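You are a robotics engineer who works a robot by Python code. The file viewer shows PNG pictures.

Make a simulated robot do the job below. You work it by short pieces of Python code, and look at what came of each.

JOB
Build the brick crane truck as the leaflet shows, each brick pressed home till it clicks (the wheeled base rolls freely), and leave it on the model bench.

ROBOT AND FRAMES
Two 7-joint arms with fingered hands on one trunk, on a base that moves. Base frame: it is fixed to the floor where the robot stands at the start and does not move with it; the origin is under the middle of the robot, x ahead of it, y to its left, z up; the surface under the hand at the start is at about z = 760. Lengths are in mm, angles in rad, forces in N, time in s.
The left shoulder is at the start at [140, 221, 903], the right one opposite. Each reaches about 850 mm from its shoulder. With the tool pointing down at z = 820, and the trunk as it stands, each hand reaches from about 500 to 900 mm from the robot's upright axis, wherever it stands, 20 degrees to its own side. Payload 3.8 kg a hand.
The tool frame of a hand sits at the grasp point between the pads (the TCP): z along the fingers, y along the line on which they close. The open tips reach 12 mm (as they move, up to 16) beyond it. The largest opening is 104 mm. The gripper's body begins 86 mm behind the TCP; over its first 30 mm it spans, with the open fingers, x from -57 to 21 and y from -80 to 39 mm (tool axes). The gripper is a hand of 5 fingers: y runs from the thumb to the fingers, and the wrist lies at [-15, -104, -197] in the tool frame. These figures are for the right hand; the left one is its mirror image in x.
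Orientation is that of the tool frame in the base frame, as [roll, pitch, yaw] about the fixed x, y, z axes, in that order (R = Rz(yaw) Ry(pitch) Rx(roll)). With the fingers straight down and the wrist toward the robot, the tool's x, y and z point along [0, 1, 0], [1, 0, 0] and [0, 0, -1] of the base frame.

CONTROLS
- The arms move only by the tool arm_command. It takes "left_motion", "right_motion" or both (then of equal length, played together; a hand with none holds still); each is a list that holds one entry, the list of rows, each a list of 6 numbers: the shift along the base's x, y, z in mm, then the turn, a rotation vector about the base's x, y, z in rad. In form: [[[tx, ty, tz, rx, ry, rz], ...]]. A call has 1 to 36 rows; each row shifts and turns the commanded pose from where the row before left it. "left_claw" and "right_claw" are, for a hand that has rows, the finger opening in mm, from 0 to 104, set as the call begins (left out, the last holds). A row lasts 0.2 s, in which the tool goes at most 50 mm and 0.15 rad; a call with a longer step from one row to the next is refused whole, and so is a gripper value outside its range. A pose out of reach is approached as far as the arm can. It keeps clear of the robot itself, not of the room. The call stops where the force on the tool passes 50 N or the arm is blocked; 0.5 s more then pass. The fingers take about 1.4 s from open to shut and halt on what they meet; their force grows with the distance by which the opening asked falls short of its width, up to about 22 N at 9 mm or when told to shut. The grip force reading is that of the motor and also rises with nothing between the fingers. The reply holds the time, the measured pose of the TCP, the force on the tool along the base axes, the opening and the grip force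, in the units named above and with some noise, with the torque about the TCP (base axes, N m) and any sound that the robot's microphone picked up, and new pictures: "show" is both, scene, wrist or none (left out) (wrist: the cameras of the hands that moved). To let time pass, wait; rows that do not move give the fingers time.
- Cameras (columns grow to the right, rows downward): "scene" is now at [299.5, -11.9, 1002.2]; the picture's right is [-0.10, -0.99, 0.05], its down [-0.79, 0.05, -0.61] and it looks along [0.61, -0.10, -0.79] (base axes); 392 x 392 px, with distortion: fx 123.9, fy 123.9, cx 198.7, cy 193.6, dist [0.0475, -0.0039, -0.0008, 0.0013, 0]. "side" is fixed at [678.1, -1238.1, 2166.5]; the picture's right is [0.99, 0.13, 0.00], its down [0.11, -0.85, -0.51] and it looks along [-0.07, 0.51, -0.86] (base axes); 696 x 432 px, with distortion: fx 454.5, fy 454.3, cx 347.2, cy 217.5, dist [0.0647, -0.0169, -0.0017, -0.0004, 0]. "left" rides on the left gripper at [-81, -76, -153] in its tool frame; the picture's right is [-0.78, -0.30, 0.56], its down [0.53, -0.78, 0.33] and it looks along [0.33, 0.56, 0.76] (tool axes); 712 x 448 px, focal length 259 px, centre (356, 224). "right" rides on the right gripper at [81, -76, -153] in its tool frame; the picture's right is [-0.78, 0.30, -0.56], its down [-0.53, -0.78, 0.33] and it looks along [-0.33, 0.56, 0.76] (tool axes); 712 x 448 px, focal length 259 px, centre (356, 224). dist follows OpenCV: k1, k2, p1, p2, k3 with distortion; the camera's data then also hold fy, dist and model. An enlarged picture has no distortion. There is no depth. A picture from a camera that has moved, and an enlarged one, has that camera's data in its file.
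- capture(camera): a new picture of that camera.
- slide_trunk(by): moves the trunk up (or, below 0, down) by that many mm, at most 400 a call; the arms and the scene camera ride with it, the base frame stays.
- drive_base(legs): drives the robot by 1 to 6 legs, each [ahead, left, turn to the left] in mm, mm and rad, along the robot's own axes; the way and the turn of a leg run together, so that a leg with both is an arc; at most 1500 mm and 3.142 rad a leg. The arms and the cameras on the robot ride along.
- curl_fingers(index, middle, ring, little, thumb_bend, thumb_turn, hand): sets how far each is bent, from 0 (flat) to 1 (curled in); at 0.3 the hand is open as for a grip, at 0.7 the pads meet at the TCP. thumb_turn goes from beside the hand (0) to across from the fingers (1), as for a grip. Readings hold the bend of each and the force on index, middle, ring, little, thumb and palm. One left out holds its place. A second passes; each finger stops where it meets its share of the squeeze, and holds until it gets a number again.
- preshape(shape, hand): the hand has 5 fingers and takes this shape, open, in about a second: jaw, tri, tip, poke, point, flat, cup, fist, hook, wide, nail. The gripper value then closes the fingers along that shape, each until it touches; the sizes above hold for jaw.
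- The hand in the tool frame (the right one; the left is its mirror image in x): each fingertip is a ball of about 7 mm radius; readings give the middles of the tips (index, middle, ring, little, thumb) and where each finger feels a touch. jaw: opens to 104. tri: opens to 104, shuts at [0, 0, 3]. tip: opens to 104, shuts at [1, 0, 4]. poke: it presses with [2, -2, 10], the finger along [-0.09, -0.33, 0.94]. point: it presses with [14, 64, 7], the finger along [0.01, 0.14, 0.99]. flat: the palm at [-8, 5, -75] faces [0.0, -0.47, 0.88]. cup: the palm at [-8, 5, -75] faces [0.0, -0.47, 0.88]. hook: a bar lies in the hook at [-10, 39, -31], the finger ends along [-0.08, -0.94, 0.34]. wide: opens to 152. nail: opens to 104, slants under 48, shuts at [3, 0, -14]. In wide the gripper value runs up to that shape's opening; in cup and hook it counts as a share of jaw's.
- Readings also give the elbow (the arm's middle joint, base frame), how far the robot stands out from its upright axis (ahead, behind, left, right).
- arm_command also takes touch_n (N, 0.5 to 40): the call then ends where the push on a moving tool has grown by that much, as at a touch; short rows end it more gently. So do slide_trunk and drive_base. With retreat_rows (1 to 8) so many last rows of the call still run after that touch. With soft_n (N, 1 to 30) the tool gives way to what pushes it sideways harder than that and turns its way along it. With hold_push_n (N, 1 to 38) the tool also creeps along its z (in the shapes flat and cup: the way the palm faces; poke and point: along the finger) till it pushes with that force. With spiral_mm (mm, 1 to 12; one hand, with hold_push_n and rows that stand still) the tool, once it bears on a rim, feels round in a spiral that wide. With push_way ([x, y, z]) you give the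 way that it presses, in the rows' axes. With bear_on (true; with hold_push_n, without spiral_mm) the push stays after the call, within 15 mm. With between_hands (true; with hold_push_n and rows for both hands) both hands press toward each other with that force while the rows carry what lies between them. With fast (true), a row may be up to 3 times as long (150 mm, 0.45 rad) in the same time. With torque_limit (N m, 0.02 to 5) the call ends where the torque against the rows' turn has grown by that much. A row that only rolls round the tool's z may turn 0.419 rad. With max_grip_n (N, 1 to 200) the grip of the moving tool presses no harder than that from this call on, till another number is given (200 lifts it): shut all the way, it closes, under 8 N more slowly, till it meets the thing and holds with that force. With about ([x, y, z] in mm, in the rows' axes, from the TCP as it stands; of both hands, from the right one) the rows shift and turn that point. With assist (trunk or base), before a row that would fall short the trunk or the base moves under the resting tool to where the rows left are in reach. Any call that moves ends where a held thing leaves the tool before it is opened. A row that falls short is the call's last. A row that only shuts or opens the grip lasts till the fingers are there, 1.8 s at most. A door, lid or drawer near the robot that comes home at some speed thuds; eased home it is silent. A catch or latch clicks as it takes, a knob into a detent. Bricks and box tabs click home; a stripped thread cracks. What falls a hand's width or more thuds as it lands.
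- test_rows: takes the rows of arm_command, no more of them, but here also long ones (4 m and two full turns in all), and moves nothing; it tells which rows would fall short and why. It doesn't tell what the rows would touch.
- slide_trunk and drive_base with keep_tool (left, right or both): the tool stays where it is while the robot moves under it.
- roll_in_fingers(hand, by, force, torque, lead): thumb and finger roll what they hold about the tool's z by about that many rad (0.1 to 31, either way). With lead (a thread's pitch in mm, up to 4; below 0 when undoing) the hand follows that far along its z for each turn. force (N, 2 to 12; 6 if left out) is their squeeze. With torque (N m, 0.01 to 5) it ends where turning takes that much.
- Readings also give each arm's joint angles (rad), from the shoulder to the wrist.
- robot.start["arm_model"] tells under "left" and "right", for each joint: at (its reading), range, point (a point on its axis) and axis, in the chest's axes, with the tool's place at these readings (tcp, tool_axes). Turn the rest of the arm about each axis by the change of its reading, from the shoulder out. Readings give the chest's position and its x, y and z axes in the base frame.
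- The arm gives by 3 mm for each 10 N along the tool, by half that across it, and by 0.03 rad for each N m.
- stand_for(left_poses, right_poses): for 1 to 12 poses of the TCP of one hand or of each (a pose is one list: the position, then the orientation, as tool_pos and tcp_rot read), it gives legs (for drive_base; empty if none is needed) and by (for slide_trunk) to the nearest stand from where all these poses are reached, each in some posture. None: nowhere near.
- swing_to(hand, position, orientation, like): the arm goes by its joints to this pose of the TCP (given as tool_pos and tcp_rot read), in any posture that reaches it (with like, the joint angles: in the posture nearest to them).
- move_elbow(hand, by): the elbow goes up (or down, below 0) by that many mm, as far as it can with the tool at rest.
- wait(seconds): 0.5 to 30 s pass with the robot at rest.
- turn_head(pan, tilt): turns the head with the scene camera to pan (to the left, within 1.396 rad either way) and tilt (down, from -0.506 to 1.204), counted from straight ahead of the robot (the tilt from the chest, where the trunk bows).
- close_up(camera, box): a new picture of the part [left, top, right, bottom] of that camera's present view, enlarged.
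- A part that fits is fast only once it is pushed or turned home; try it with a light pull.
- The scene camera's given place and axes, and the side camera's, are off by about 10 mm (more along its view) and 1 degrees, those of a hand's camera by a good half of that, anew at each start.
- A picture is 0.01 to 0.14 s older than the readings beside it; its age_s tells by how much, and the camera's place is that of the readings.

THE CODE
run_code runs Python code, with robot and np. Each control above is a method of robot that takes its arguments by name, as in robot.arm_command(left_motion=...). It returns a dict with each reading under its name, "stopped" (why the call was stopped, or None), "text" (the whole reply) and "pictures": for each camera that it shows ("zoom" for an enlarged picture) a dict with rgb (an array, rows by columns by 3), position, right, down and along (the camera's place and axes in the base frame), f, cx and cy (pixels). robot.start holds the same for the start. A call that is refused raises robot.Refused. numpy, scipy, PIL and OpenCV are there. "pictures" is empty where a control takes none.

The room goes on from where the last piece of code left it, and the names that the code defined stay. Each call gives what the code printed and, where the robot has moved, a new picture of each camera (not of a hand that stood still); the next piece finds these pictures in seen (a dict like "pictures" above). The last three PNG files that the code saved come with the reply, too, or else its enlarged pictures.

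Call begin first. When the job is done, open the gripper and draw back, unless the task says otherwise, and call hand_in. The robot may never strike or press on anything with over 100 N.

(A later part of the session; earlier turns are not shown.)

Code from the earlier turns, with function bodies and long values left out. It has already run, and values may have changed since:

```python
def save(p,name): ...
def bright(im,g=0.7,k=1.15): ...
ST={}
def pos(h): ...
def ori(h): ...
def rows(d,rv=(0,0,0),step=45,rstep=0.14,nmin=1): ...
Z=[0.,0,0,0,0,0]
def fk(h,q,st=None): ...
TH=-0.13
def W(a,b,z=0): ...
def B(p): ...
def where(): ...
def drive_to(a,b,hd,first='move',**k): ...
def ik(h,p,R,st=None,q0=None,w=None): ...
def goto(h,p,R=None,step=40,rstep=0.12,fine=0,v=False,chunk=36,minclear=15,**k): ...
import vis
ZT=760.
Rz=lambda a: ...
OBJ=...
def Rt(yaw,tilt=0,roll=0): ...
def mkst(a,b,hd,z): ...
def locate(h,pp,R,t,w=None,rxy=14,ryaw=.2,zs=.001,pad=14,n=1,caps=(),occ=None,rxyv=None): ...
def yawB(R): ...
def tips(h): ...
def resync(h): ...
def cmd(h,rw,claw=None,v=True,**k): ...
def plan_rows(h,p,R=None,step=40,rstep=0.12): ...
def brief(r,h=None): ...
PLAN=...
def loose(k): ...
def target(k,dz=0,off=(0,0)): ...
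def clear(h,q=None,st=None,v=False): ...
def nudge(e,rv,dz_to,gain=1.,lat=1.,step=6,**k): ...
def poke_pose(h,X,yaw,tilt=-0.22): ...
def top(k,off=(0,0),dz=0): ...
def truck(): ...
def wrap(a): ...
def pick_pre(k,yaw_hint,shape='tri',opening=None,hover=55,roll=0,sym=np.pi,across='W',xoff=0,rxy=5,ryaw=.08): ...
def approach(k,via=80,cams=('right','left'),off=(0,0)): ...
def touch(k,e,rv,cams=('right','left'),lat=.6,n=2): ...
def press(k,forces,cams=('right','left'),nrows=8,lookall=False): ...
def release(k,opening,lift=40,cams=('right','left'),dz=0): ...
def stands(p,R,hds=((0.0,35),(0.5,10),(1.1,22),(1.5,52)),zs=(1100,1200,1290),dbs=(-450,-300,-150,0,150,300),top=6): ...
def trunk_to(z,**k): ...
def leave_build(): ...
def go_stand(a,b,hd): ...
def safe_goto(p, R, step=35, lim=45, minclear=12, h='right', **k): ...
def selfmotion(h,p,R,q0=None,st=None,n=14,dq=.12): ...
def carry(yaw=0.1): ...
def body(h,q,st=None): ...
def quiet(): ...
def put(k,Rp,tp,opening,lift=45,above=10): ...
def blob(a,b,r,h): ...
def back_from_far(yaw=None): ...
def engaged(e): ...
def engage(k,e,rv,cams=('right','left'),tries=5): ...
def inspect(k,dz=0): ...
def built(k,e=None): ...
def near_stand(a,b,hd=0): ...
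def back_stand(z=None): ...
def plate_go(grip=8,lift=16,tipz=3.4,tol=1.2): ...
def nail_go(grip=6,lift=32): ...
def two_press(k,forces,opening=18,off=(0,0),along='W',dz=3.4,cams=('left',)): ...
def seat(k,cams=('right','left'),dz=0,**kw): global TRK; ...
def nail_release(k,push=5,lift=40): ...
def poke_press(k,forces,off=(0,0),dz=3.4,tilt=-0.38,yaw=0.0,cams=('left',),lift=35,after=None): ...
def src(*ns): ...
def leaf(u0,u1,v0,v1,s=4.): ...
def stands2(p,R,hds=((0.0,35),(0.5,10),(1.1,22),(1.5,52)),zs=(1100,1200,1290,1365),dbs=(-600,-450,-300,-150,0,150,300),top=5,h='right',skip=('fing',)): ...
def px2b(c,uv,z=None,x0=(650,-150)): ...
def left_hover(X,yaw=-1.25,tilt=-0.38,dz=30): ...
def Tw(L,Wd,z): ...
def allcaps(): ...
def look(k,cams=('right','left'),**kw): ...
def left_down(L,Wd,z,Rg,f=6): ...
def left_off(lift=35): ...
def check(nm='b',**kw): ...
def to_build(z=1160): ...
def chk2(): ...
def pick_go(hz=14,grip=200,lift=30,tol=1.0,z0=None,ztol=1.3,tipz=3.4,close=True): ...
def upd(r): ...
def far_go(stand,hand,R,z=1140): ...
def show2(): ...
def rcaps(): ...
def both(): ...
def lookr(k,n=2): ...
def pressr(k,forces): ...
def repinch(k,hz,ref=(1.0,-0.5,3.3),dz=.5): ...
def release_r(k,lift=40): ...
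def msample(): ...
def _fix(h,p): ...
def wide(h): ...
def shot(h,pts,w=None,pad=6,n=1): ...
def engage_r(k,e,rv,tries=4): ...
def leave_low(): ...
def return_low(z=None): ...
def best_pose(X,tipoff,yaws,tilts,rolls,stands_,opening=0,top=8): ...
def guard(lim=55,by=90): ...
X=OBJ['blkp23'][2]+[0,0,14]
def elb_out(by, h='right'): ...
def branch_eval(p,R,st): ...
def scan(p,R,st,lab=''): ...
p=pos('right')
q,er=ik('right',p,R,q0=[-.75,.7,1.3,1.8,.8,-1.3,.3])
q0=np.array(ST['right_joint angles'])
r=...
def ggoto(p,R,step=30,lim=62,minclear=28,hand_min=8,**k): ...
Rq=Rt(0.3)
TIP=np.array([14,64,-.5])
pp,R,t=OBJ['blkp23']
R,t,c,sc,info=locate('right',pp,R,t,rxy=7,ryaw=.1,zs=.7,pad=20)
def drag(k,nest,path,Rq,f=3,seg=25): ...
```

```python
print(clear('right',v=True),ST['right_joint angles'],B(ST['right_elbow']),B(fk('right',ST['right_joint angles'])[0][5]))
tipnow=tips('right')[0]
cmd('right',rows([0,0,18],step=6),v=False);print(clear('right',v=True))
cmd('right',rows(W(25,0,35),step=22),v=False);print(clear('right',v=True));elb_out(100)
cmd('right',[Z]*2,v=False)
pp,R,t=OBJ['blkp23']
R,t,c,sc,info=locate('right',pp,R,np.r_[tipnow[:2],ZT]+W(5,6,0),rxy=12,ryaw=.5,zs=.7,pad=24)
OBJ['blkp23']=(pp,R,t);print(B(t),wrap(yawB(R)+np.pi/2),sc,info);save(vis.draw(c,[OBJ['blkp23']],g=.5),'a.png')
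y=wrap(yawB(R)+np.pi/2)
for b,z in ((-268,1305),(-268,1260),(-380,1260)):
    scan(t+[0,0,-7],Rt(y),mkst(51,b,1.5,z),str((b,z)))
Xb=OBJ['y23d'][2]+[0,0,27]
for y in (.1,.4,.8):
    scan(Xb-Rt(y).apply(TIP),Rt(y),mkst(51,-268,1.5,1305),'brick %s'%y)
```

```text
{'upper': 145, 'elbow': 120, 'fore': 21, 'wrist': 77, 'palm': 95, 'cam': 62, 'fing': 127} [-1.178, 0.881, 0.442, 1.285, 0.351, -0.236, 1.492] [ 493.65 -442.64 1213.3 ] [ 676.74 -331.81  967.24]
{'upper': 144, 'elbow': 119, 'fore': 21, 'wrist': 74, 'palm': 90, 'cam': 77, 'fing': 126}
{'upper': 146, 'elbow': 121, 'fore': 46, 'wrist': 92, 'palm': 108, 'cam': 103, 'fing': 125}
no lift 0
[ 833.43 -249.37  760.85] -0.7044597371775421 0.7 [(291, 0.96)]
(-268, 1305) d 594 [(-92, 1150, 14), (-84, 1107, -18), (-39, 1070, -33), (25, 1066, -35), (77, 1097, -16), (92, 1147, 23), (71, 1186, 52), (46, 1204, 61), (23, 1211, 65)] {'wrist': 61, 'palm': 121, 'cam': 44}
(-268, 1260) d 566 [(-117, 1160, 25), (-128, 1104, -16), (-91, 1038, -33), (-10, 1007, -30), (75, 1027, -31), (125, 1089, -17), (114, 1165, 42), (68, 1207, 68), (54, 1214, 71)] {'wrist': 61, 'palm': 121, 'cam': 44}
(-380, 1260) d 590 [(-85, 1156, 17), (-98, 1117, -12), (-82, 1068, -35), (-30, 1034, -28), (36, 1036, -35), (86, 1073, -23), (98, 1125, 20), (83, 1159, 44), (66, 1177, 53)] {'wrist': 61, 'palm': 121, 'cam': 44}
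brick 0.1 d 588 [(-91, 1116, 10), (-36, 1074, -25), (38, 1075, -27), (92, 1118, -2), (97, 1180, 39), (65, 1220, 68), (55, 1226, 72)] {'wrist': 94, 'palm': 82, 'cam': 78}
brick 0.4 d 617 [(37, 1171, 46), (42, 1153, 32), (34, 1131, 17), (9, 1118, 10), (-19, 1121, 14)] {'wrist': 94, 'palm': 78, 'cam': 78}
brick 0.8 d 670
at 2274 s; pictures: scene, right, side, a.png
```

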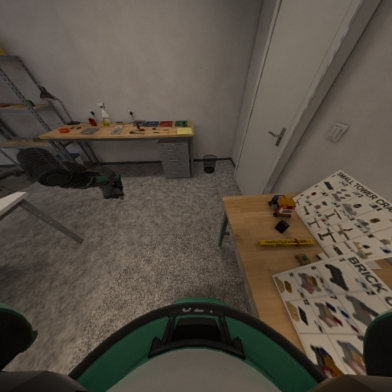

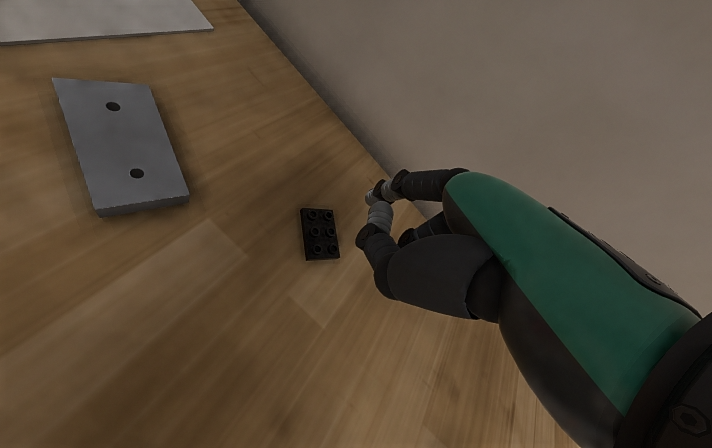

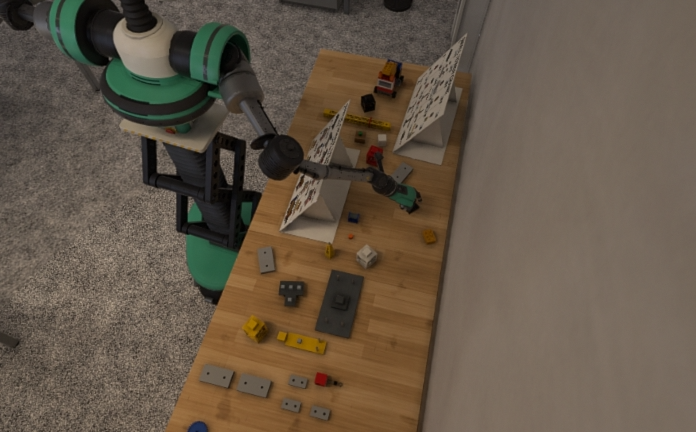

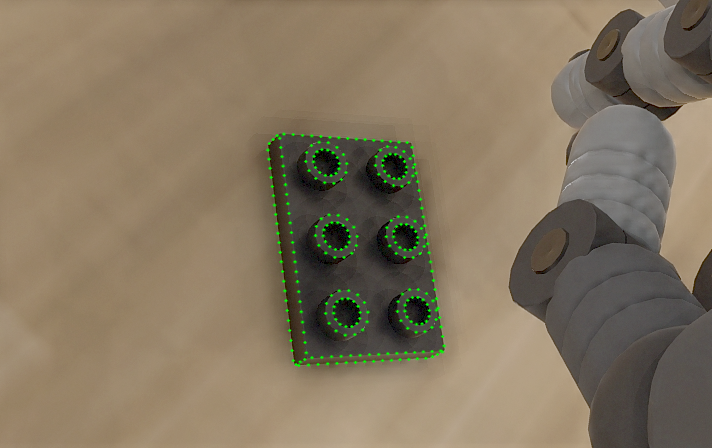

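```python
ggoto(W(810,-270,900),Rq,step=30,lim=30)
ggoto(W(810,-270,1060),Rt(.6),step=40,lim=30)
trunk_to(1365);print(B(pos('right')),clear('right',v=True))
drive_to(-10,-690,1.5);drive_to(48,-690,1.5);resync('right');resync('left')
print(B(pos('right')),clear('right',v=True),ST['right_joint angles'])
st=mkst(where()[0],where()[1],1.5,1190)
Xb=OBJ['y23d'][2]+[0,0,27];Xp=OBJ['blkp23'][2]+[0,0,14]
for y in (.3,.6): scan(Xb-Rt(y).apply(TIP),Rt(y),st,'brick %s'%y)
for y in (.7,.9,1.1): scan(Xp-Rt(y).apply(TIP),Rt(y),st,'plate %s'%y)
for b in (-400,-500,-600): scan(W(855,b,ZT+14)-Rt(.8).apply(TIP),Rt(.8),st,'way %s'%b)
quiet()
```

```text
at [ 807.8  -269.86  900.8 ] {'upper': 145, 'elbow': 120, 'fore': 75, 'wrist': 115, 'palm': 131, 'cam': 114, 'fing': 114} [-1.098, 0.611, 1.035, 1.517, 0.901, -0.71, 0.499] [ 447. -482. 1190.]
at [ 810.71 -270.49 1059.8 ] {'upper': 119, 'elbow': 94, 'fore': 115, 'wrist': 185, 'palm': 127, 'cam': 204, 'fing': 105} [-0.866, 0.572, 1.532, 1.632, 1.08, -1.281, -0.136] [ 440. -461. 1158.]
trunk 1365.7 stop: None clear 723 104
[ 810.57 -268.69 1118.3 ] {'upper': 137, 'elbow': 112, 'fore': 142, 'wrist': 184, 'palm': 127, 'cam': 243, 'fing': 104}
drive -> [  -2.59 -684.51    1.5 ] stop: None []
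drive -> [  42.67 -696.65    1.5 ] stop: None []
[ 803.94 -691.62 1118.4 ] {'upper': 300, 'elbow': 275, 'fore': 209, 'wrist': 191, 'palm': 134, 'cam': 250, 'fing': 111} [-0.654, 0.574, 1.559, 1.632, 0.916, -1.422, -0.218]
brick 0.3 d 588 [(-56, 1172, 43), (-93, 1132, 12), (-98, 1065, -29), (-55, 1010, -11), (16, 996, 34), (79, 1030, 66), (102, 1088, 81), (96, 1123, 84), (88, 1141, 84), (75, 1157, 82)] {'wrist': 94, 'palm': 78, 'cam': 78}
brick 0.6 d 598 [(-57, 1153, 51), (-86, 1104, 8), (-73, 1046, -4), (-22, 1012, 35), (40, 1018, 76), (81, 1061, 101), (85, 1108, 109), (76, 1130, 109), (67, 1143, 107)] {'wrist': 94, 'palm': 68, 'cam': 78}
plate 0.7 d 585 [(-72, 1159, 11), (-106, 1097, -26), (-89, 1029, -29), (-27, 989, -27), (47, 995, 17), (97, 1044, 36), (107, 1094, 43), (99, 1123, 45), (85, 1146, 46)] {'wrist': 81, 'palm': 98, 'cam': 65}
plate 0.9 d 598 [(-56, 1148, 20), (-86, 1100, -15), (-75, 1044, -31), (-27, 1008, -11), (33, 1009, 25), (77, 1046, 46), (87, 1088, 55), (81, 1116, 57), (68, 1136, 57)] {'wrist': 81, 'palm': 93, 'cam': 65}
plate 1.1 d 618
way -400 d 553 [(-52, 1208, 90), (-126, 1147, 30), (-138, 1055, -5), (-83, 980, 32), (10, 955, 85), (101, 994, 89), (142, 1078, 99)] {'wrist': 81, 'palm': 30, 'cam': 63}
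way -500 d 538 [(-78, 1211, 99), (-145, 1139, 51), (-148, 1041, 18), (-83, 965, 56), (19, 944, 74), (114, 989, 82), (156, 1079, 99)] {'wrist': 81, 'palm': 57, 'cam': 65}
way -600 d 541 [(-99, 1194, 99), (-147, 1127, 61), (-142, 1034, 33), (-76, 964, 89), (24, 947, 55), (115, 993, 86), (153, 1079, 99)] {'wrist': 81, 'palm': 113, 'cam': 65}
at 2286 s; pictures: scene, right, left, side
```

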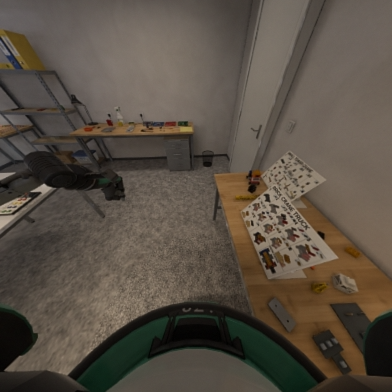

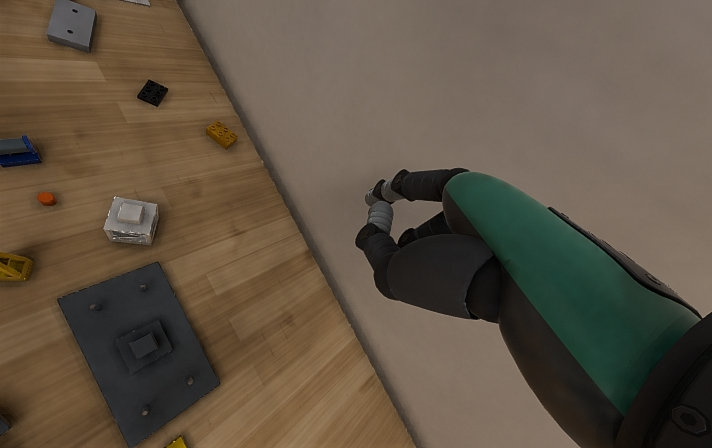

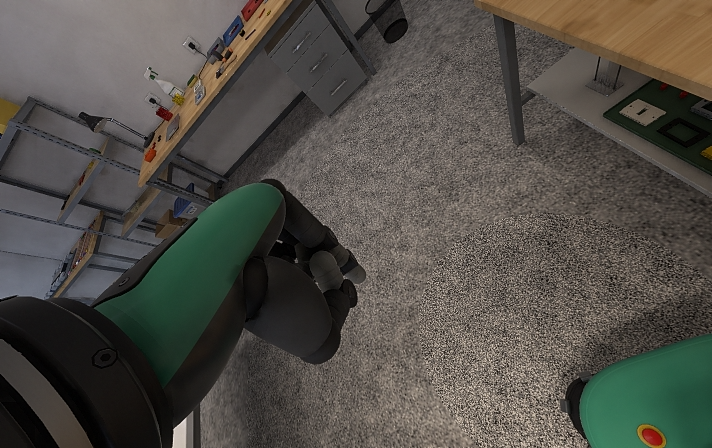

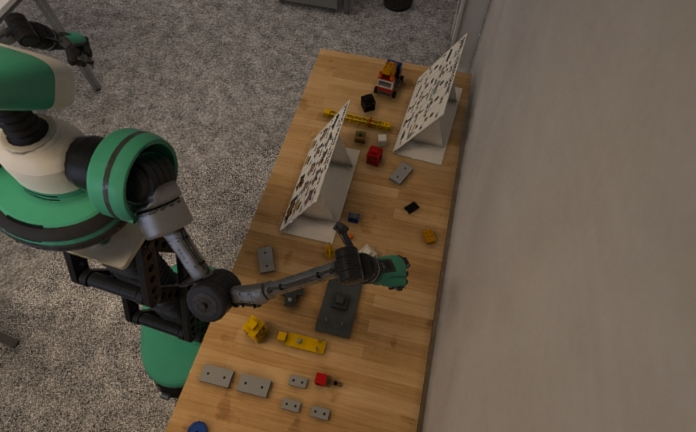

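```python
elb_out(70)
trunk_to(1190);print(B(pos('right')),clear('right',v=True));elb_out(90)
Rq=Rt(.55)
ggoto(Xb-Rq.apply(TIP)+W(-25,-30,90),Rq,step=35)
cmd('right',[Z]*2,v=False)
pp,R,t=OBJ['y23d']
R,t,c,sc,info=locate('right',pp,R,t,rxy=7,ryaw=.1,zs=.7,pad=20);OBJ['y23d']=(pp,R,t);print(B(t),wrap(yawB(R)+np.pi/2),sc,info)
drag('y23d',8,[(-40,-55),(-10,-280)],Rq,f=3,seg=35)
```

```text
None [-1.021, 0.586, 1.503, 1.634, 1.169, -1.185, -0.073] [ 435.04 -904.64 1245.2 ] 112
trunk 1188.3 stop: None clear 633 111
[ 802.64 -691.69  946.1 ] {'upper': 144, 'elbow': 119, 'fore': 152, 'wrist': 191, 'palm': 133, 'cam': 224, 'fing': 111}
None [-1.018, 0.548, 1.534, 1.62, 1.267, -1.143, -0.122] [ 427.13 -891.96 1083.6 ] 112
at [ 843.04 -429.84  876.9 ] {'upper': 196, 'elbow': 171, 'fore': 134, 'wrist': 154, 'palm': 96, 'cam': 144, 'fing': 74} [-0.475, 1.096, 0.792, 1.271, 0.899, -0.991, 0.417] [ 533. -732. 1080.]
[ 911.05 -356.29  760.4 ] 0.5026753879275967 0.72 [(303, 0.82)]
at [ 869.65 -408.91  808.3 ] {'upper': 166, 'elbow': 141, 'fore': 113, 'wrist': 116, 'palm': 70, 'cam': 100, 'fing': 47} [-0.07, 1.175, 0.264, 0.892, 1.028, -0.763, 0.311] [ 539. -680. 1076.]
[ 913.07 -354.72  760.46] [(301, 0.92)]
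at [ 869.47 -406.82  793.6 ] {'upper': 154, 'elbow': 129, 'fore': 106, 'wrist': 101, 'palm': 68, 'cam': 85, 'fing': 46} [0.028, 1.148, 0.192, 0.829, 1.005, -0.74, 0.291] [ 535. -667. 1067.]
right t 2305.0 B [ 869.7  -405.48  788.8 ] F [-0.1, 0.3, 0.6] M [0.03, -0.06, -0.04] open 0.2 ff [0.8, 0.0, 0.1, 0.1, 0.0, 0.1] stop: stopped in row 7 (right hand): the force on the tool changed by as much as was asked; the commanded pose now lies on the row's line, as far along as the tool got
right t 2306.3 B [ 869.74 -405.78  788.3 ] F [-0.6, -0.8, 2.4] M [0.13, -0.18, 0.03] open 96.0 ff [3.2, 0.0, 0.0, 0.1, 0.0, 0.0] stop: 
tip off [-0.57  0.95  2.34]
   [ 851. -434.  784.] [1.4, 0.0, 2.4] 106
   [ 832. -461.  784.] [-0.2, 0.3, 4.1] 106
   [ 830. -492.  784.] [0.0, 1.2, 3.0] 108
   [ 828. -525.  784.] [-0.3, 0.6, 2.5] 108
   [ 829. -553.  784.] [-0.3, 1.8, 3.7] 108
   [ 827. -586.  785.] [0.4, 1.4, 2.2] 108
   [ 827. -617.  784.] [-0.6, 2.1, 2.9] 108
   [ 826. -649.  784.] [0.5, 1.4, 2.8] 108
   [ 826. -679.  783.] [0.6, 1.2, 2.7] 107
   [ 825. -711.  784.] [1.3, 1.2, 2.7] 108
   [ 822. -742.  784.] [0.2, 0.7, 3.0] 108
at [ 825.48 -741.45  839.4 ] {'upper': 167, 'elbow': 142, 'fore': 163, 'wrist': 145, 'palm': 113, 'cam': 129, 'fing': 86} [-0.888, 0.52, 1.377, 1.365, 1.246, -0.951, -0.309] [ 426. -879. 1048.]
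y23d [ 864.47 -692.55  760.58] 0.42731729969444965 0.65 [(303, 0.91)]
at 2331 s; pictures: scene, right, left, side, a.png
```

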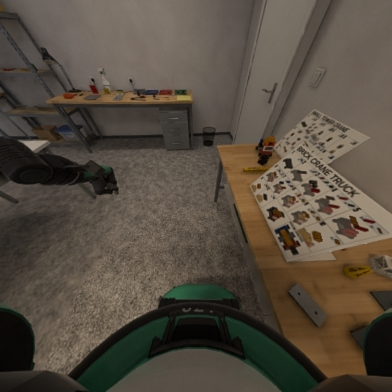

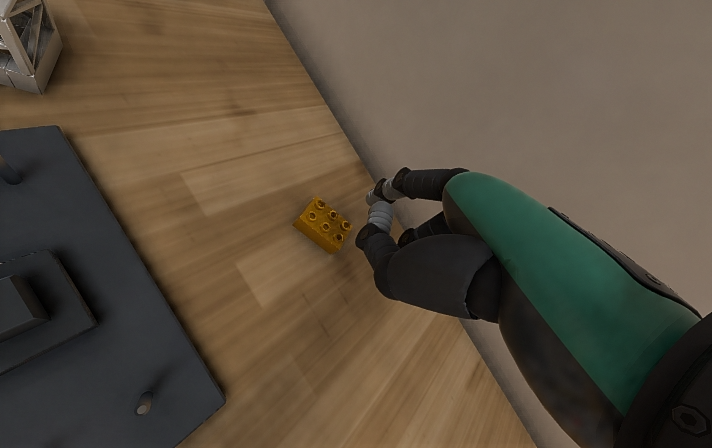

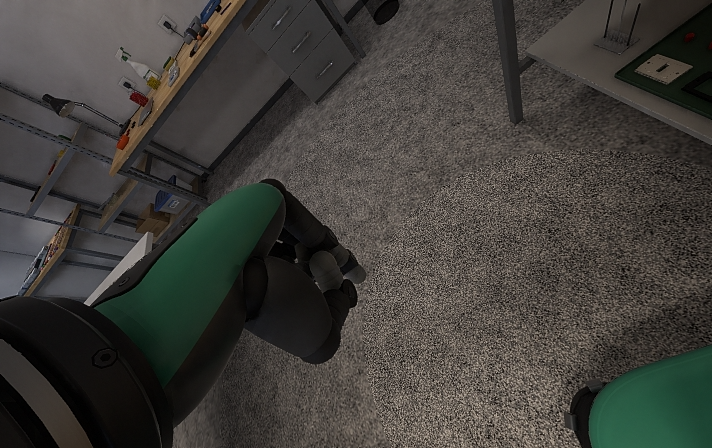

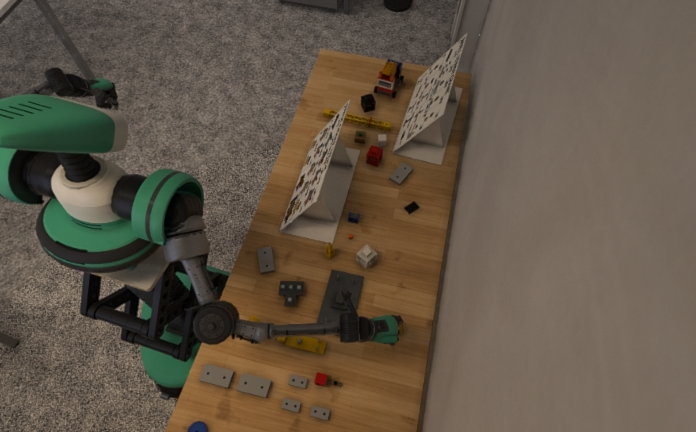

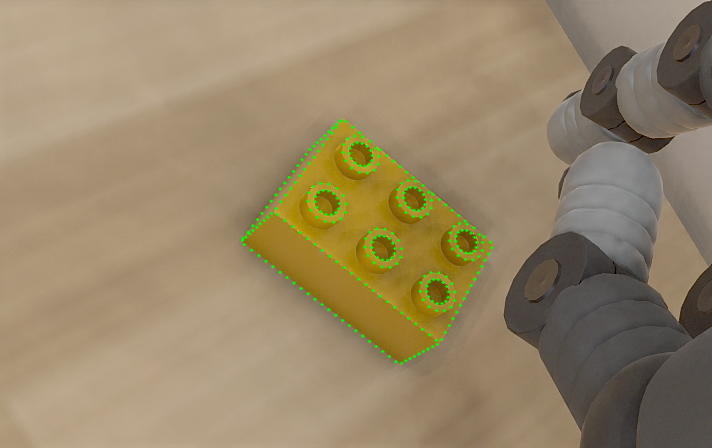

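```python
Rq=Rt(.87)
ggoto(W(830,-700,885),Rq,step=35)
ggoto(W(825,-420,885),Rq,step=40)
ggoto(Xp-Rq.apply(TIP)+W(0,-15,75),Rq,step=30,lim=50)
drag('blkp23',8,[(42,-85),(0,-215),(-22,-35)],Rq,f=3,seg=35)
```

```text
at [ 831.44 -700.63  885.2 ] {'upper': 175, 'elbow': 150, 'fore': 159, 'wrist': 141, 'palm': 99, 'cam': 175, 'fing': 79} [-0.85, 0.654, 1.468, 1.276, 1.395, -1.161, -0.641] [ 457. -856. 1060.]
at [ 826.35 -418.71  884.2 ] {'upper': 206, 'elbow': 181, 'fore': 145, 'wrist': 148, 'palm': 106, 'cam': 130, 'fing': 52} [-0.534, 1.115, 0.84, 1.241, 1.182, -0.944, -0.012] [ 533. -738. 1089.]
at [ 802.93 -321.32  850.1 ] {'upper': 167, 'elbow': 142, 'fore': 88, 'wrist': 135, 'palm': 129, 'cam': 110, 'fing': 90} [0.042, 1.342, -0.047, 1.063, 1.29, -0.737, 0.204] [ 549. -667. 1119.]
at [ 799.9  -313.55  797.4 ] {'upper': 134, 'elbow': 109, 'fore': 62, 'wrist': 104, 'palm': 103, 'cam': 88, 'fing': 96} [0.243, 1.182, -0.155, 0.925, 1.192, -0.695, 0.113] [ 537. -645. 1076.]
[ 833.86 -250.92  760.99] [(285, 0.87)]
None [0.915, 1.379, -1.337, 0.906, 1.674, -0.443, 0.18] [ 550.74 -623.26 1131.5 ] 67
at [ 797.46 -311.85  781.  ] {'upper': 133, 'elbow': 108, 'fore': 63, 'wrist': 87, 'palm': 93, 'cam': 71, 'fing': 96} [0.899, 1.363, -1.335, 0.89, 1.684, -0.429, 0.171] [ 549. -621. 1132.]
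right t 2352.2 B [ 797.56 -311.84  771.8 ] F [-0.4, -0.4, 2.5] M [0.09, -0.02, -0.02] open 0.0 ff [3.6, 0.1, 0.1, 0.1, 0.1, 0.1] stop: stopped in row 9 (right hand): the force on the tool changed by as much as was asked; the commanded pose now lies on the row's line, as far along as the tool got
right t 2353.6 B [ 797.3  -312.98  771.6 ] F [0.3, -0.5, 3.2] M [0.13, -0.11, -0.04] open 0.0 ff [3.8, 0.0, 0.1, 0.0, 0.0, 0.0] stop: 
tip off [-0.86  1.12 -2.25]
   [ 812. -340.  771.] [-1.6, 0.9, 3.9] 78
   [ 826. -366.  772.] [0.2, 0.3, 4.2] 95
   [ 840. -398.  771.] [-0.7, 1.3, 2.5] 96
   [ 840. -428.  772.] [0.6, 0.3, 2.7] 95
   [ 840. -458.  772.] [0.1, 0.5, 2.7] 97
   [ 840. -458.  772.] [-0.3, 1.7, 2.2] 97
   [ 840. -458.  772.] [0.0, 0.7, 2.5] 97
   [ 840. -458.  772.] [0.0, 0.8, 2.7] 97
   [ 840. -458.  772.] [0.3, 1.6, 2.2] 97
   [ 840. -458.  772.] [-0.1, 1.4, 2.5] 97
   [ 840. -458.  773.] [0.4, 0.4, 5.0] 97
   [ 841. -458.  771.] [0.2, 0.0, 2.8] 96
at [ 839.25 -459.48  825.2 ] {'upper': 237, 'elbow': 215, 'fore': 150, 'wrist': 132, 'palm': 78, 'cam': 114, 'fing': 33} [0.55, 1.756, -1.339, 1.126, 2.637, -0.297, -0.565] [ 557. -695. 1210.]
blkp23 [ 856.63 -590.12  760.99] -1.1137295388555852 0.08 [(138, 0.0)]
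at 2370 s; pictures: scene, right, side, a.png
```

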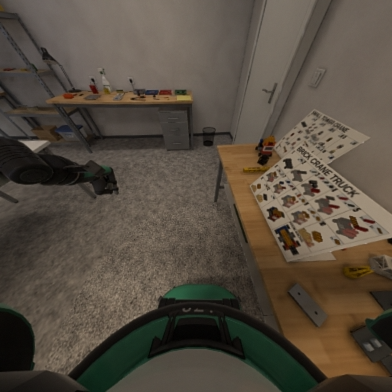

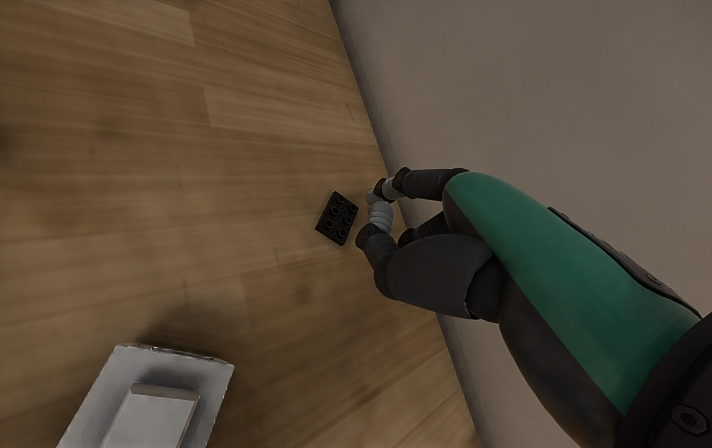

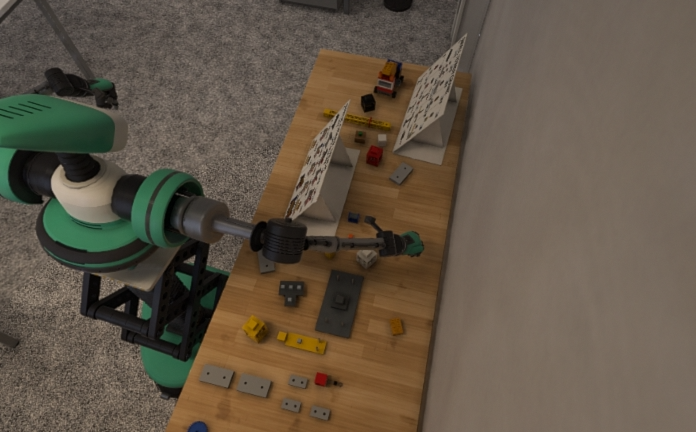

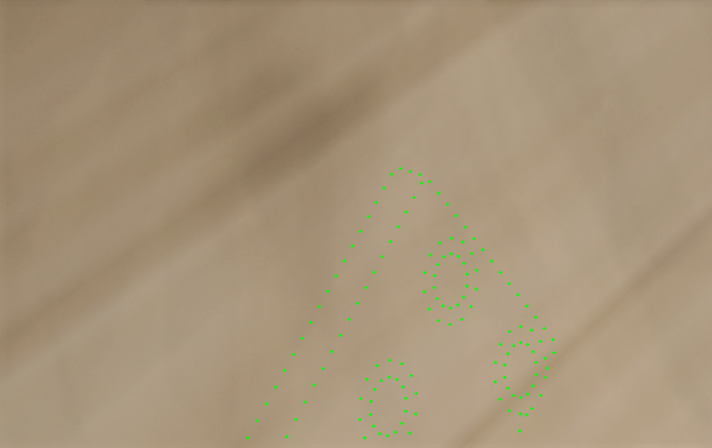

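```python
w=wide('right');save(bright(w.rgb.astype(np.uint8)),'a.png')
print(px2b(w,np.array([337,218]),ZT+6,(870,-400)))
print(B(pos('right')),B(tips('right')[0]),where(),ST['chest position'])
print({k:(B(v[2]).round(1).tolist(),round(yawB(v[1]),2)) for k,v in OBJ.items()})
for k in PLAN: print(k,{a:(np.round(b,1).tolist() if isinstance(b,np.ndarray) else b) for a,b in PLAN[k].items()})
r=robot.close_up(camera='right',box=[260,160,420,270]);save(bright(r['pictures']['zoom']['rgb']),'b.png')
```

```text
[ 871.5 -398.6]
[ 839.33 -459.37  825.7 ] [ 869.47 -401.45  825.69] [  42.16 -696.61    1.5 ] [-48.2, -693.2, 1189.2]
{'gray': ([351.7, 344.3, 761.1], 0.26), 'yplate': ([518.9, 362.1, 760.9], -2.15), 'r14a': ([374.8, 225.9, 760.4], -1.57), 'r14b': ([352.5, 163.0, 760.8], -1.37), 'base': ([740.7, -317.0, 792.3], 1.56), 'blk22': ([473.2, 187.2, 760.5], -0.56), 'red24': ([861.2, -266.7, 760.4], -1.63), 'blk24': ([859.8, -463.1, 760.3], -1.67), 'y23c': ([885.7, -697.2, 760.1], 0.05), 'blkp23': ([856.6, -590.1, 761.0], -2.68), 'window': ([657.0, -169.4, 761.2], 0.06), 'blue': ([881.9, -571.2, 760.6], -0.52), 'blkp24': ([357.9, 28.5, 760.6], 1.07), 'y24': ([406.8, -687.2, 760.2], -0.56), 'y23a': ([342.2, -121.6, 760.1], -2.74), 'y23b': ([342.6, -315.0, 761.2], -2.0), 'redp': ([884.9, -697.0, 784.1], -0.84), 'y23d': ([864.5, -692.5, 760.6], -1.14), 'or1': ([772.1, -838.8, 760.8], -0.77), 'or2': ([824.0, -715.1, 760.8], -0.57), 'slope': ([351.3, -428.5, 760.3], -0.71)}
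gray {'nx': 2, 'ny': 6, 'lv': 1, 'c': [0.0, 0.0, 0.0], 'kind': 'box'}
red24 {'nx': 2, 'ny': 4, 'lv': 3, 'c': [48.0, 0.0, 0.0], 'kind': 'box'}
blk24 {'nx': 2, 'ny': 4, 'lv': 3, 'c': [-48.0, 0.0, 0.0], 'kind': 'box'}
blk22 {'nx': 2, 'ny': 2, 'lv': 3, 'c': [0.0, 0.0, 6.4], 'kind': 'box'}
r14a {'nx': 1, 'ny': 4, 'lv': 3, 'c': [40.0, 0.0, 19.2], 'kind': 'box'}
blkp24 {'nx': 2, 'ny': 4, 'lv': 1, 'c': [-48.0, 0.0, 19.2], 'kind': 'box'}
r14b {'nx': 1, 'ny': 4, 'lv': 3, 'c': [40.0, 0.0, 38.4], 'kind': 'box'}
yplate {'nx': 6, 'ny': 2, 'lv': 1, 'c': [-16.0, 0.0, 25.6], 'kind': 'box'}
y24 {'nx': 4, 'ny': 2, 'lv': 3, 'c': [0.0, 0.0, 32.0], 'kind': 'box'}
window {'nx': 1, 'ny': 4, 'lv': 6, 'c': [56.0, 0.0, 19.2], 'kind': 'box'}
blue {'nx': 2, 'ny': 4, 'lv': 3, 'c': [-48.0, 0.0, 32.0], 'kind': 'box'}
redp {'nx': 2, 'ny': 4, 'lv': 1, 'c': [48.0, 0.0, 57.6], 'kind': 'box'}
or1 {'nx': 1, 'ny': 1, 'lv': 3, 'c': [56.0, -24.0, 64.0], 'kind': 'round'}
or2 {'nx': 1, 'ny': 1, 'lv': 3, 'c': [56.0, 24.0, 64.0], 'kind': 'round'}
y23a {'nx': 3, 'ny': 2, 'lv': 3, 'c': [8.0, 0.0, 51.2], 'kind': 'box'}
slope {'nx': 2, 'ny': 2, 'lv': 3, 'c': [-32.0, 0.0, 51.2], 'kind': 'slope'}
y23b {'nx': 3, 'ny': 2, 'lv': 3, 'c': [24.0, 0.0, 70.4], 'kind': 'box'}
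y23c {'nx': 3, 'ny': 2, 'lv': 3, 'c': [40.0, 0.0, 89.6], 'kind': 'box'}
y23d {'nx': 3, 'ny': 2, 'lv': 3, 'c': [56.0, 0.0, 108.8], 'kind': 'box'}
blkp23 {'nx': 3, 'ny': 2, 'lv': 1, 'c': [72.0, 0.0, 128.0], 'kind': 'box'}
at 2370 s; pictures: a.png, b.png
```

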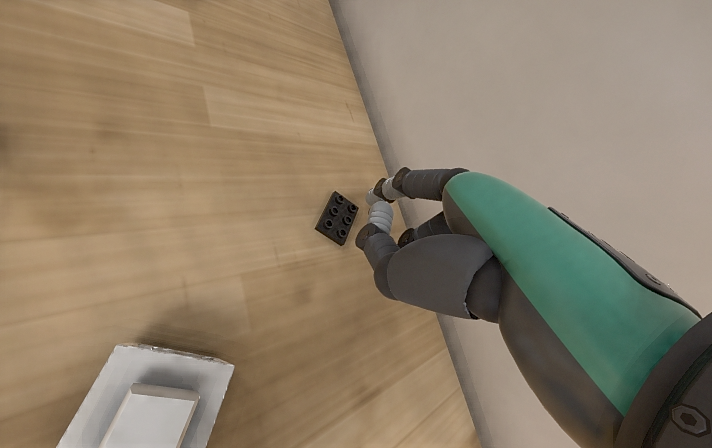

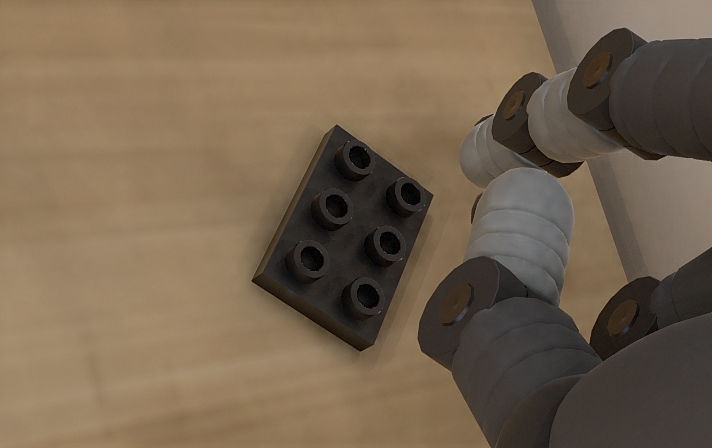

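```python
k='blkp23';pp=loose(k);best=None
for y0 in (-2.7,-2.1,-1.5,-.9):
    R,t,c,sc,info=locate('right',pp,Rz(TH+y0),W(871.5,-398.6,ZT),rxy=8,ryaw=.35,zs=.7,pad=20)
    print(y0,B(t),yawB(R),sc,info)
    if best is None or sc>best[0]: best=(sc,R,t,c)
sc,R,t,c=best;OBJ[k]=(pp,R,t);save(vis.draw(c,[OBJ[k]],g=.5),'a.png');print(wrap(yawB(R)+np.pi/2))
```

```text
-2.7 [ 874.02 -397.29  761.25] -2.2798375562242117 0.25 [(287, 0.96)]
-2.1 [ 874.05 -397.29  761.22] -2.280022063295325 0.69 [(287, 0.97)]
-1.5 [ 874.2  -397.26  761.04] -1.3540021350271547 0.28 [(284, 0.37)]
-0.9 [ 862.94 -398.11  760.96] -0.7102246152695932 0.5 [(285, 0.59)]
-0.7092257365004286
at 2370 s; pictures: a.png
```

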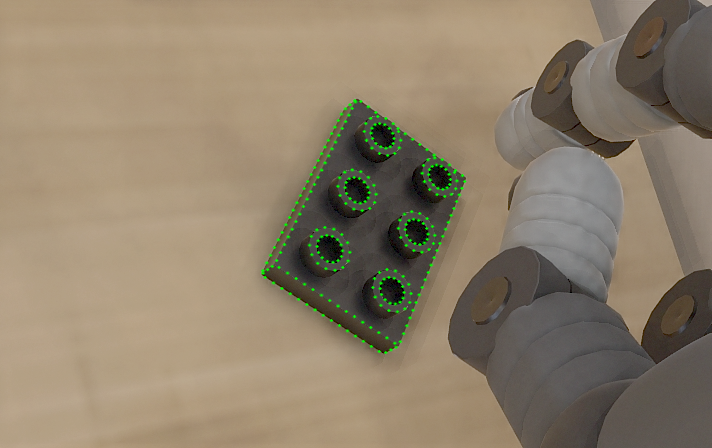

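```python
for yaw in (-0.709,2.433):
    print('plate yaw',yaw);stands2(W(874,-397,ZT+3),Rt(yaw),top=6)
print('now');
for yaw in (-0.709,0,.427,1.0,2.433):
  for b in (-397,-500,-600,-693):
    scan(W(868,b,ZT+3),Rt(yaw),mkst(43,-697,1.5,1188),'yaw %.2f b %d'%(yaw,b))
print(clear('right',v=True),B(ST['right_elbow']))
```

```text
plate yaw -0.709
(1.5, 52, -397, 1200, 562, [(-11, 1078, 0.4), (-33, 1014, 0.8), (85, 1203, 0.9), (80, 1193, 0.5), (86, 1204, 0.9)], {'wrist': 71, 'palm': 81, 'cam': 54, 'fing': 41})
(1.5, 52, -247, 1200, 573, [(-9, 1092, 0.2), (-30, 1033, 0.5), (81, 1195, 0.3), (80, 1197, 0.1), (80, 1192, 0.4)], {'wrist': 71, 'palm': 81, 'cam': 54, 'fing': 41})
(1.5, 52, -247, 1100, 544, [(-28, 1027, 0.1), (-36, 941, 0.5), (58, 1174, 0.5), (50, 1166, 0.4), (63, 1177, 0.5)], {'wrist': 71, 'palm': 81, 'cam': 54, 'fing': 41})
(1.5, 52, -397, 1100, 524, [(-24, 1005, 0.2), (-69, 911, 0.5), (-64, 902, 0.5), (30, 1134, 0.5), (72, 1190, 0.5)], {'wrist': 71, 'palm': 81, 'cam': 54, 'fing': 41})
(1.5, 52, -547, 1100, 547, [(22, 1000, 0.5), (-6, 931, 0.4), (-10, 926, 0.4), (29, 1101, 0.8), (44, 1142, 0.7)], {'wrist': 71, 'palm': 81, 'cam': 54, 'fing': 41})
(1.1, 22, -247, 1100, 554, [(-33, 1027, 0.5), (-42, 940, 0.7), (-47, 926, 0.6), (-1, 1097, 0.8), (23, 1132, 0.8)], {'wrist': 71, 'palm': 81, 'cam': 54, 'fing': 41})
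plate yaw 2.433
now
yaw -0.71 b -397 d 649
yaw -0.71 b -500 d 604 [(-61, 1121, 13), (-76, 1084, -16), (-65, 1042, -16), (-26, 1012, 15), (24, 1012, 51), (64, 1040, 71), (76, 1079, 79), (70, 1107, 80), (58, 1125, 77)] {'wrist': 71, 'palm': 43, 'cam': 54}
yaw -0.71 b -600 d 573 [(-96, 1148, 48), (-119, 1102, 11), (-110, 1034, 8), (-53, 979, 45), (28, 971, 89), (97, 1013, 89), (121, 1086, 89), (92, 1152, 89)] {'wrist': 71, 'palm': 71, 'cam': 54}
yaw -0.71 b -693 d 560 [(126, 1126, 89), (129, 1042, 89), (72, 974, 77), (-19, 956, 85), (-102, 997, 33), (-135, 1076, 15), (-118, 1141, 58)] {'wrist': 71, 'palm': 87, 'cam': 54}
yaw 0.00 b -397 d 604 [(38, 1141, 52), (60, 1123, 57), (72, 1103, 59), (76, 1073, 57), (59, 1033, 47), (13, 1009, 24), (-39, 1017, -14), (-72, 1055, -31), (-73, 1100, -8), (-53, 1130, 13)] {'wrist': 71, 'palm': 67, 'cam': 54}
yaw 0.00 b -500 d 567 [(-63, 1183, 64), (-104, 1150, 30), (-128, 1069, -16), (-88, 993, 13), (-3, 961, 74), (83, 989, 84), (127, 1064, 87), (106, 1147, 87)] {'wrist': 69, 'palm': 46, 'cam': 54}
yaw 0.00 b -600 d 548 [(-53, 1206, 89), (-124, 1154, 63), (-146, 1059, 16), (-93, 976, 40), (5, 945, 75), (102, 983, 79), (147, 1069, 89)] {'wrist': 71, 'palm': 80, 'cam': 54}
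yaw 0.00 b -693 d 546 [(-57, 1207, 89), (-118, 1163, 89), (-149, 1074, 21), (-106, 985, 49), (-10, 944, 74), (90, 972, 65), (146, 1055, 89)] {'wrist': 71, 'palm': 80, 'cam': 54}
yaw 0.43 b -397 d 600 [(-65, 1127, 18), (-83, 1076, -20), (-59, 1025, -4), (-4, 1002, 37), (52, 1019, 72), (81, 1064, 87), (80, 1101, 89), (69, 1121, 88), (56, 1136, 84)] {'wrist': 71, 'palm': 65, 'cam': 54}
yaw 0.43 b -500 d 571 [(-78, 1168, 74), (-123, 1096, 13), (-102, 1015, 19), (-29, 968, 68), (59, 979, 89), (117, 1043, 89), (114, 1125, 89)] {'wrist': 71, 'palm': 57, 'cam': 54}
yaw 0.43 b -600 d 559 [(-47, 1198, 89), (-115, 1147, 68), (-134, 1059, 16), (-85, 982, 51), (6, 955, 83), (95, 990, 85), (136, 1072, 89)] {'wrist': 71, 'palm': 73, 'cam': 54}
yaw 0.43 b -693 d 565 [(-70, 1182, 89), (-117, 1133, 89), (-127, 1050, 46), (-74, 981, 89), (15, 960, 69), (97, 999, 89), (131, 1078, 89)] {'wrist': 71, 'palm': 73, 'cam': 54}
yaw 1.00 b -397 d 627
yaw 1.00 b -500 d 605 [(-63, 1113, 59), (-71, 1066, 36), (-45, 1025, 58), (3, 1011, 89), (50, 1030, 89), (72, 1070, 89), (66, 1107, 89)] {'wrist': 71, 'palm': 61, 'cam': 53}
yaw 1.00 b -600 d 601 [(-79, 1096, 77), (-72, 1044, 72), (-30, 1009, 89), (25, 1007, 89), (69, 1039, 89), (81, 1086, 89), (65, 1124, 89)] {'wrist': 71, 'palm': 61, 'cam': 54}
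yaw 1.00 b -693 d 612 [(-49, 1052, 89), (-19, 1028, 89), (19, 1028, 89), (49, 1051, 89), (57, 1084, 89)] {'wrist': 71, 'palm': 61, 'cam': 54}
yaw 2.43 b -397 d 757
yaw 2.43 b -500 d 734
yaw 2.43 b -600 d 725
yaw 2.43 b -693 d 729
{'upper': 237, 'elbow': 215, 'fore': 151, 'wrist': 133, 'palm': 79, 'cam': 114, 'fing': 33} [ 557.37 -694.81 1209.8 ]
at 2370 s; pictures: none, as the robot has not moved
```

```python
S=selfmotion('right',pos('right'),ori('right'),q0=ST['right_joint angles'],n=22,dq=.12)
for i,q in S[::2]:
    P=fk('right',q)[0];out=np.cross(P[5]-P[1],[0,0,1]);out/=np.linalg.norm(out);c=clear('right',q,v=True)
    print(i,np.round(q,2),int((P[3]-P[1])@out),int(P[3][2]),min(c['upper'],c['elbow'],c['fore']))
```

```text
-1 [ 0.4   1.77 -1.23  1.13  2.76 -0.29 -0.65] 85 1216 151
1 [ 0.71  1.75 -1.45  1.13  2.52 -0.31 -0.49] 97 1206 151
3 [ 1.04  1.75 -1.69  1.13  2.31 -0.35 -0.37] 107 1196 151
5 [ 1.39  1.77 -1.94  1.13  2.12 -0.4  -0.27] 117 1183 151
7 [ 1.75  1.81 -2.16  1.13  1.91 -0.47 -0.19] 127 1165 151
9 [ 2.11  1.89 -2.32  1.13  1.68 -0.57 -0.14] 137 1137 151
11 [ 2.45  2.01 -2.38  1.13  1.41 -0.73 -0.15] 139 1095 151
13 [ 2.75  2.16 -2.33  1.13  1.14 -0.91 -0.22] 124 1047 142
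at 2370 s; pictures: none, as the robot has not moved
```

```python
resync('right')
goto('right',pos('right')+[0,0,70],None,step=25)
goto('right',W(810,-600,970),Rt(0.7),step=25,chunk=3,v=True)
q0=np.array(ST['right_joint angles'])
S=selfmotion('right',pos('right'),ori('right'),q0=[.1,.7,.8,.8,.8,-.9,-.5],n=16,dq=.12)
for i,q in S[::2]:
    P=fk('right',q)[0];out=np.cross(P[5]-P[1],[0,0,1]);out/=np.linalg.norm(out);c=clear('right',q,v=True)
    path=[q0+(q-q0)*u for u in np.linspace(0,1,11)]
    print(i,np.round(q,2),int((P[3]-P[1])@out),int(P[3][2]),min(c['upper'],c['elbow'],c['fore']),'path',min(clear('right',x) for x in path),int(max(np.linalg.norm(fk('right',x)[1]-pos('right')) for x in path)))
```

```text
right at [ 809.   -598.38  967.1 ] err 3.47 0.0048 clear 103 q [0.852, 2.36, -1.559, 1.607, 2.423, -0.38, -0.312]
-16 [ 2.38  0.7   1.66  1.61 -1.39 -1.01 -1.73] -145 1316 197 path 44 736
-14 [ 2.03  0.68  1.65  1.61 -1.16 -1.24 -1.66] -185 1257 163 path 28 692
-12 [ 1.69  0.66  1.63  1.61 -0.93 -1.45 -1.53] -202 1188 98 path 23 643
-10 [ 1.36  0.64  1.61  1.61 -0.68 -1.62 -1.37] -194 1118 40 path 29 592
-8 [ 1.04  0.64  1.58  1.61 -0.41 -1.74 -1.17] -164 1057 15 path 15 545
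-6 [ 0.73  0.64  1.55  1.61 -0.13 -1.8  -0.95] -117 1010 32 path 32 507
-4 [ 0.42  0.65  1.52  1.61  0.16 -1.8  -0.72] -58 982 80 path 75 479
-2 [ 0.11  0.66  1.5   1.61  0.44 -1.73 -0.51] 7 973 100 path 54 460
0 [-0.22  0.68  1.48  1.61  0.71 -1.6  -0.31] 73 987 85 path 14 450
2 [-0.56  0.71  1.48  1.61  0.95 -1.43 -0.16] 133 1023 116 path -1 446
4 [-0.9   0.73  1.48  1.61  1.18 -1.22 -0.04] 177 1077 171 path -18 444
at 2373 s; pictures: scene, right, side
```

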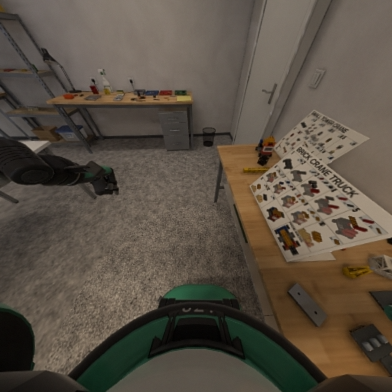

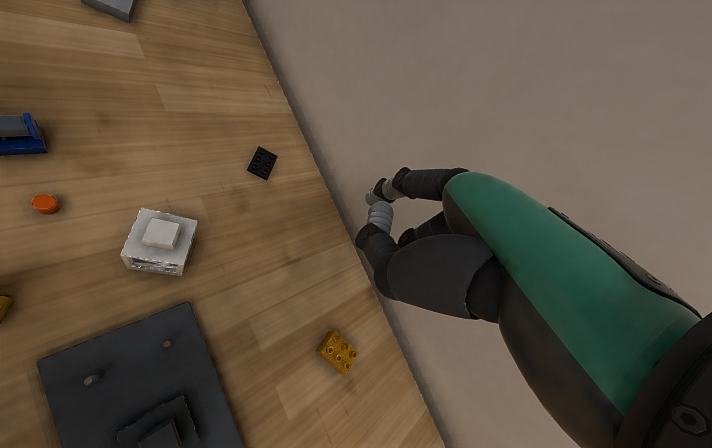

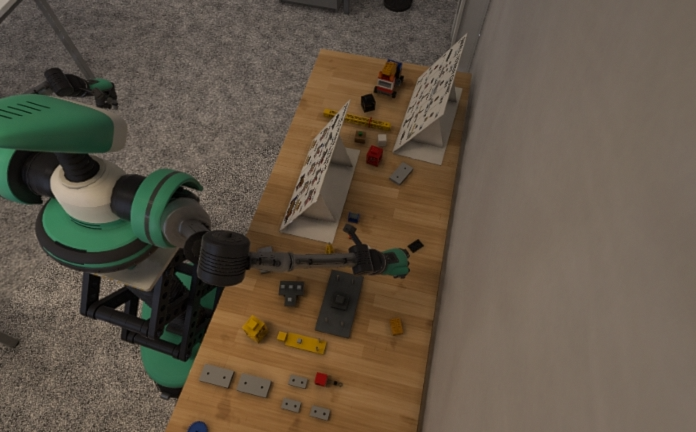

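```python
trunk_to(1365)
print(B(pos('right')),clear('right',v=True))
w=where();drive_to(-200,w[1],w[2]);resync('right');resync('left')
print(B(pos('right')),clear('right',v=True),ST['right_joint angles'])
p=W(640,-700,1180);R=Rt(0.4)
S=selfmotion('right',p,R,q0=[.1,.7,.8,.8,.8,-.9,-.5],n=16,dq=.12)
for i,q in S[::2]:
    P=fk('right',q)[0];out=np.cross(P[5]-P[1],[0,0,1]);out/=np.linalg.norm(out);c=clear('right',q,v=True)
    print(i,np.round(q,2),int((P[3]-P[1])@out),int(P[3][2]))
```

```text
trunk 1364.6 stop: None clear 718 104
[ 810.12 -600.04 1143.4 ] {'upper': 437, 'elbow': 412, 'fore': 197, 'wrist': 179, 'palm': 126, 'cam': 246, 'fing': 104}
drive -> [-197.49 -691.74    1.5 ] stop: None []
[ 570.24 -600.34 1142.9 ] {'upper': 583, 'elbow': 564, 'fore': 336, 'wrist': 318, 'palm': 218, 'cam': 273, 'fing': 139} [1.049, 2.3, -1.553, 1.595, 1.897, -0.545, 0.051]
-16 [ 2.54  0.87  1.5   1.31 -1.7  -0.82 -1.32] -100 1501
-14 [ 2.2   0.89  1.51  1.31 -1.42 -1.01 -1.32] -137 1460
-12 [ 1.85  0.9   1.52  1.31 -1.16 -1.2  -1.26] -160 1408
-10 [ 1.49  0.91  1.53  1.31 -0.91 -1.37 -1.15] -163 1352
-8 [ 1.14  0.92  1.56  1.31 -0.65 -1.51 -1.02] -148 1299
-6 [ 0.79  0.92  1.58  1.31 -0.39 -1.6  -0.85] -117 1254
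-4 [ 0.45  0.91  1.6   1.31 -0.11 -1.65 -0.67] -74 1223
-2 [ 0.11  0.9   1.62  1.31  0.17 -1.64 -0.48] -23 1207
0 [-0.23  0.89  1.63  1.31  0.45 -1.59 -0.3 ] 30 1208
2 [-0.58  0.88  1.64  1.31  0.72 -1.48 -0.14] 82 1227
4 [-0.92  0.86  1.64  1.31  0.99 -1.33 -0.  ] 126 1264
at 2378 s; pictures: scene, right, left, side
```

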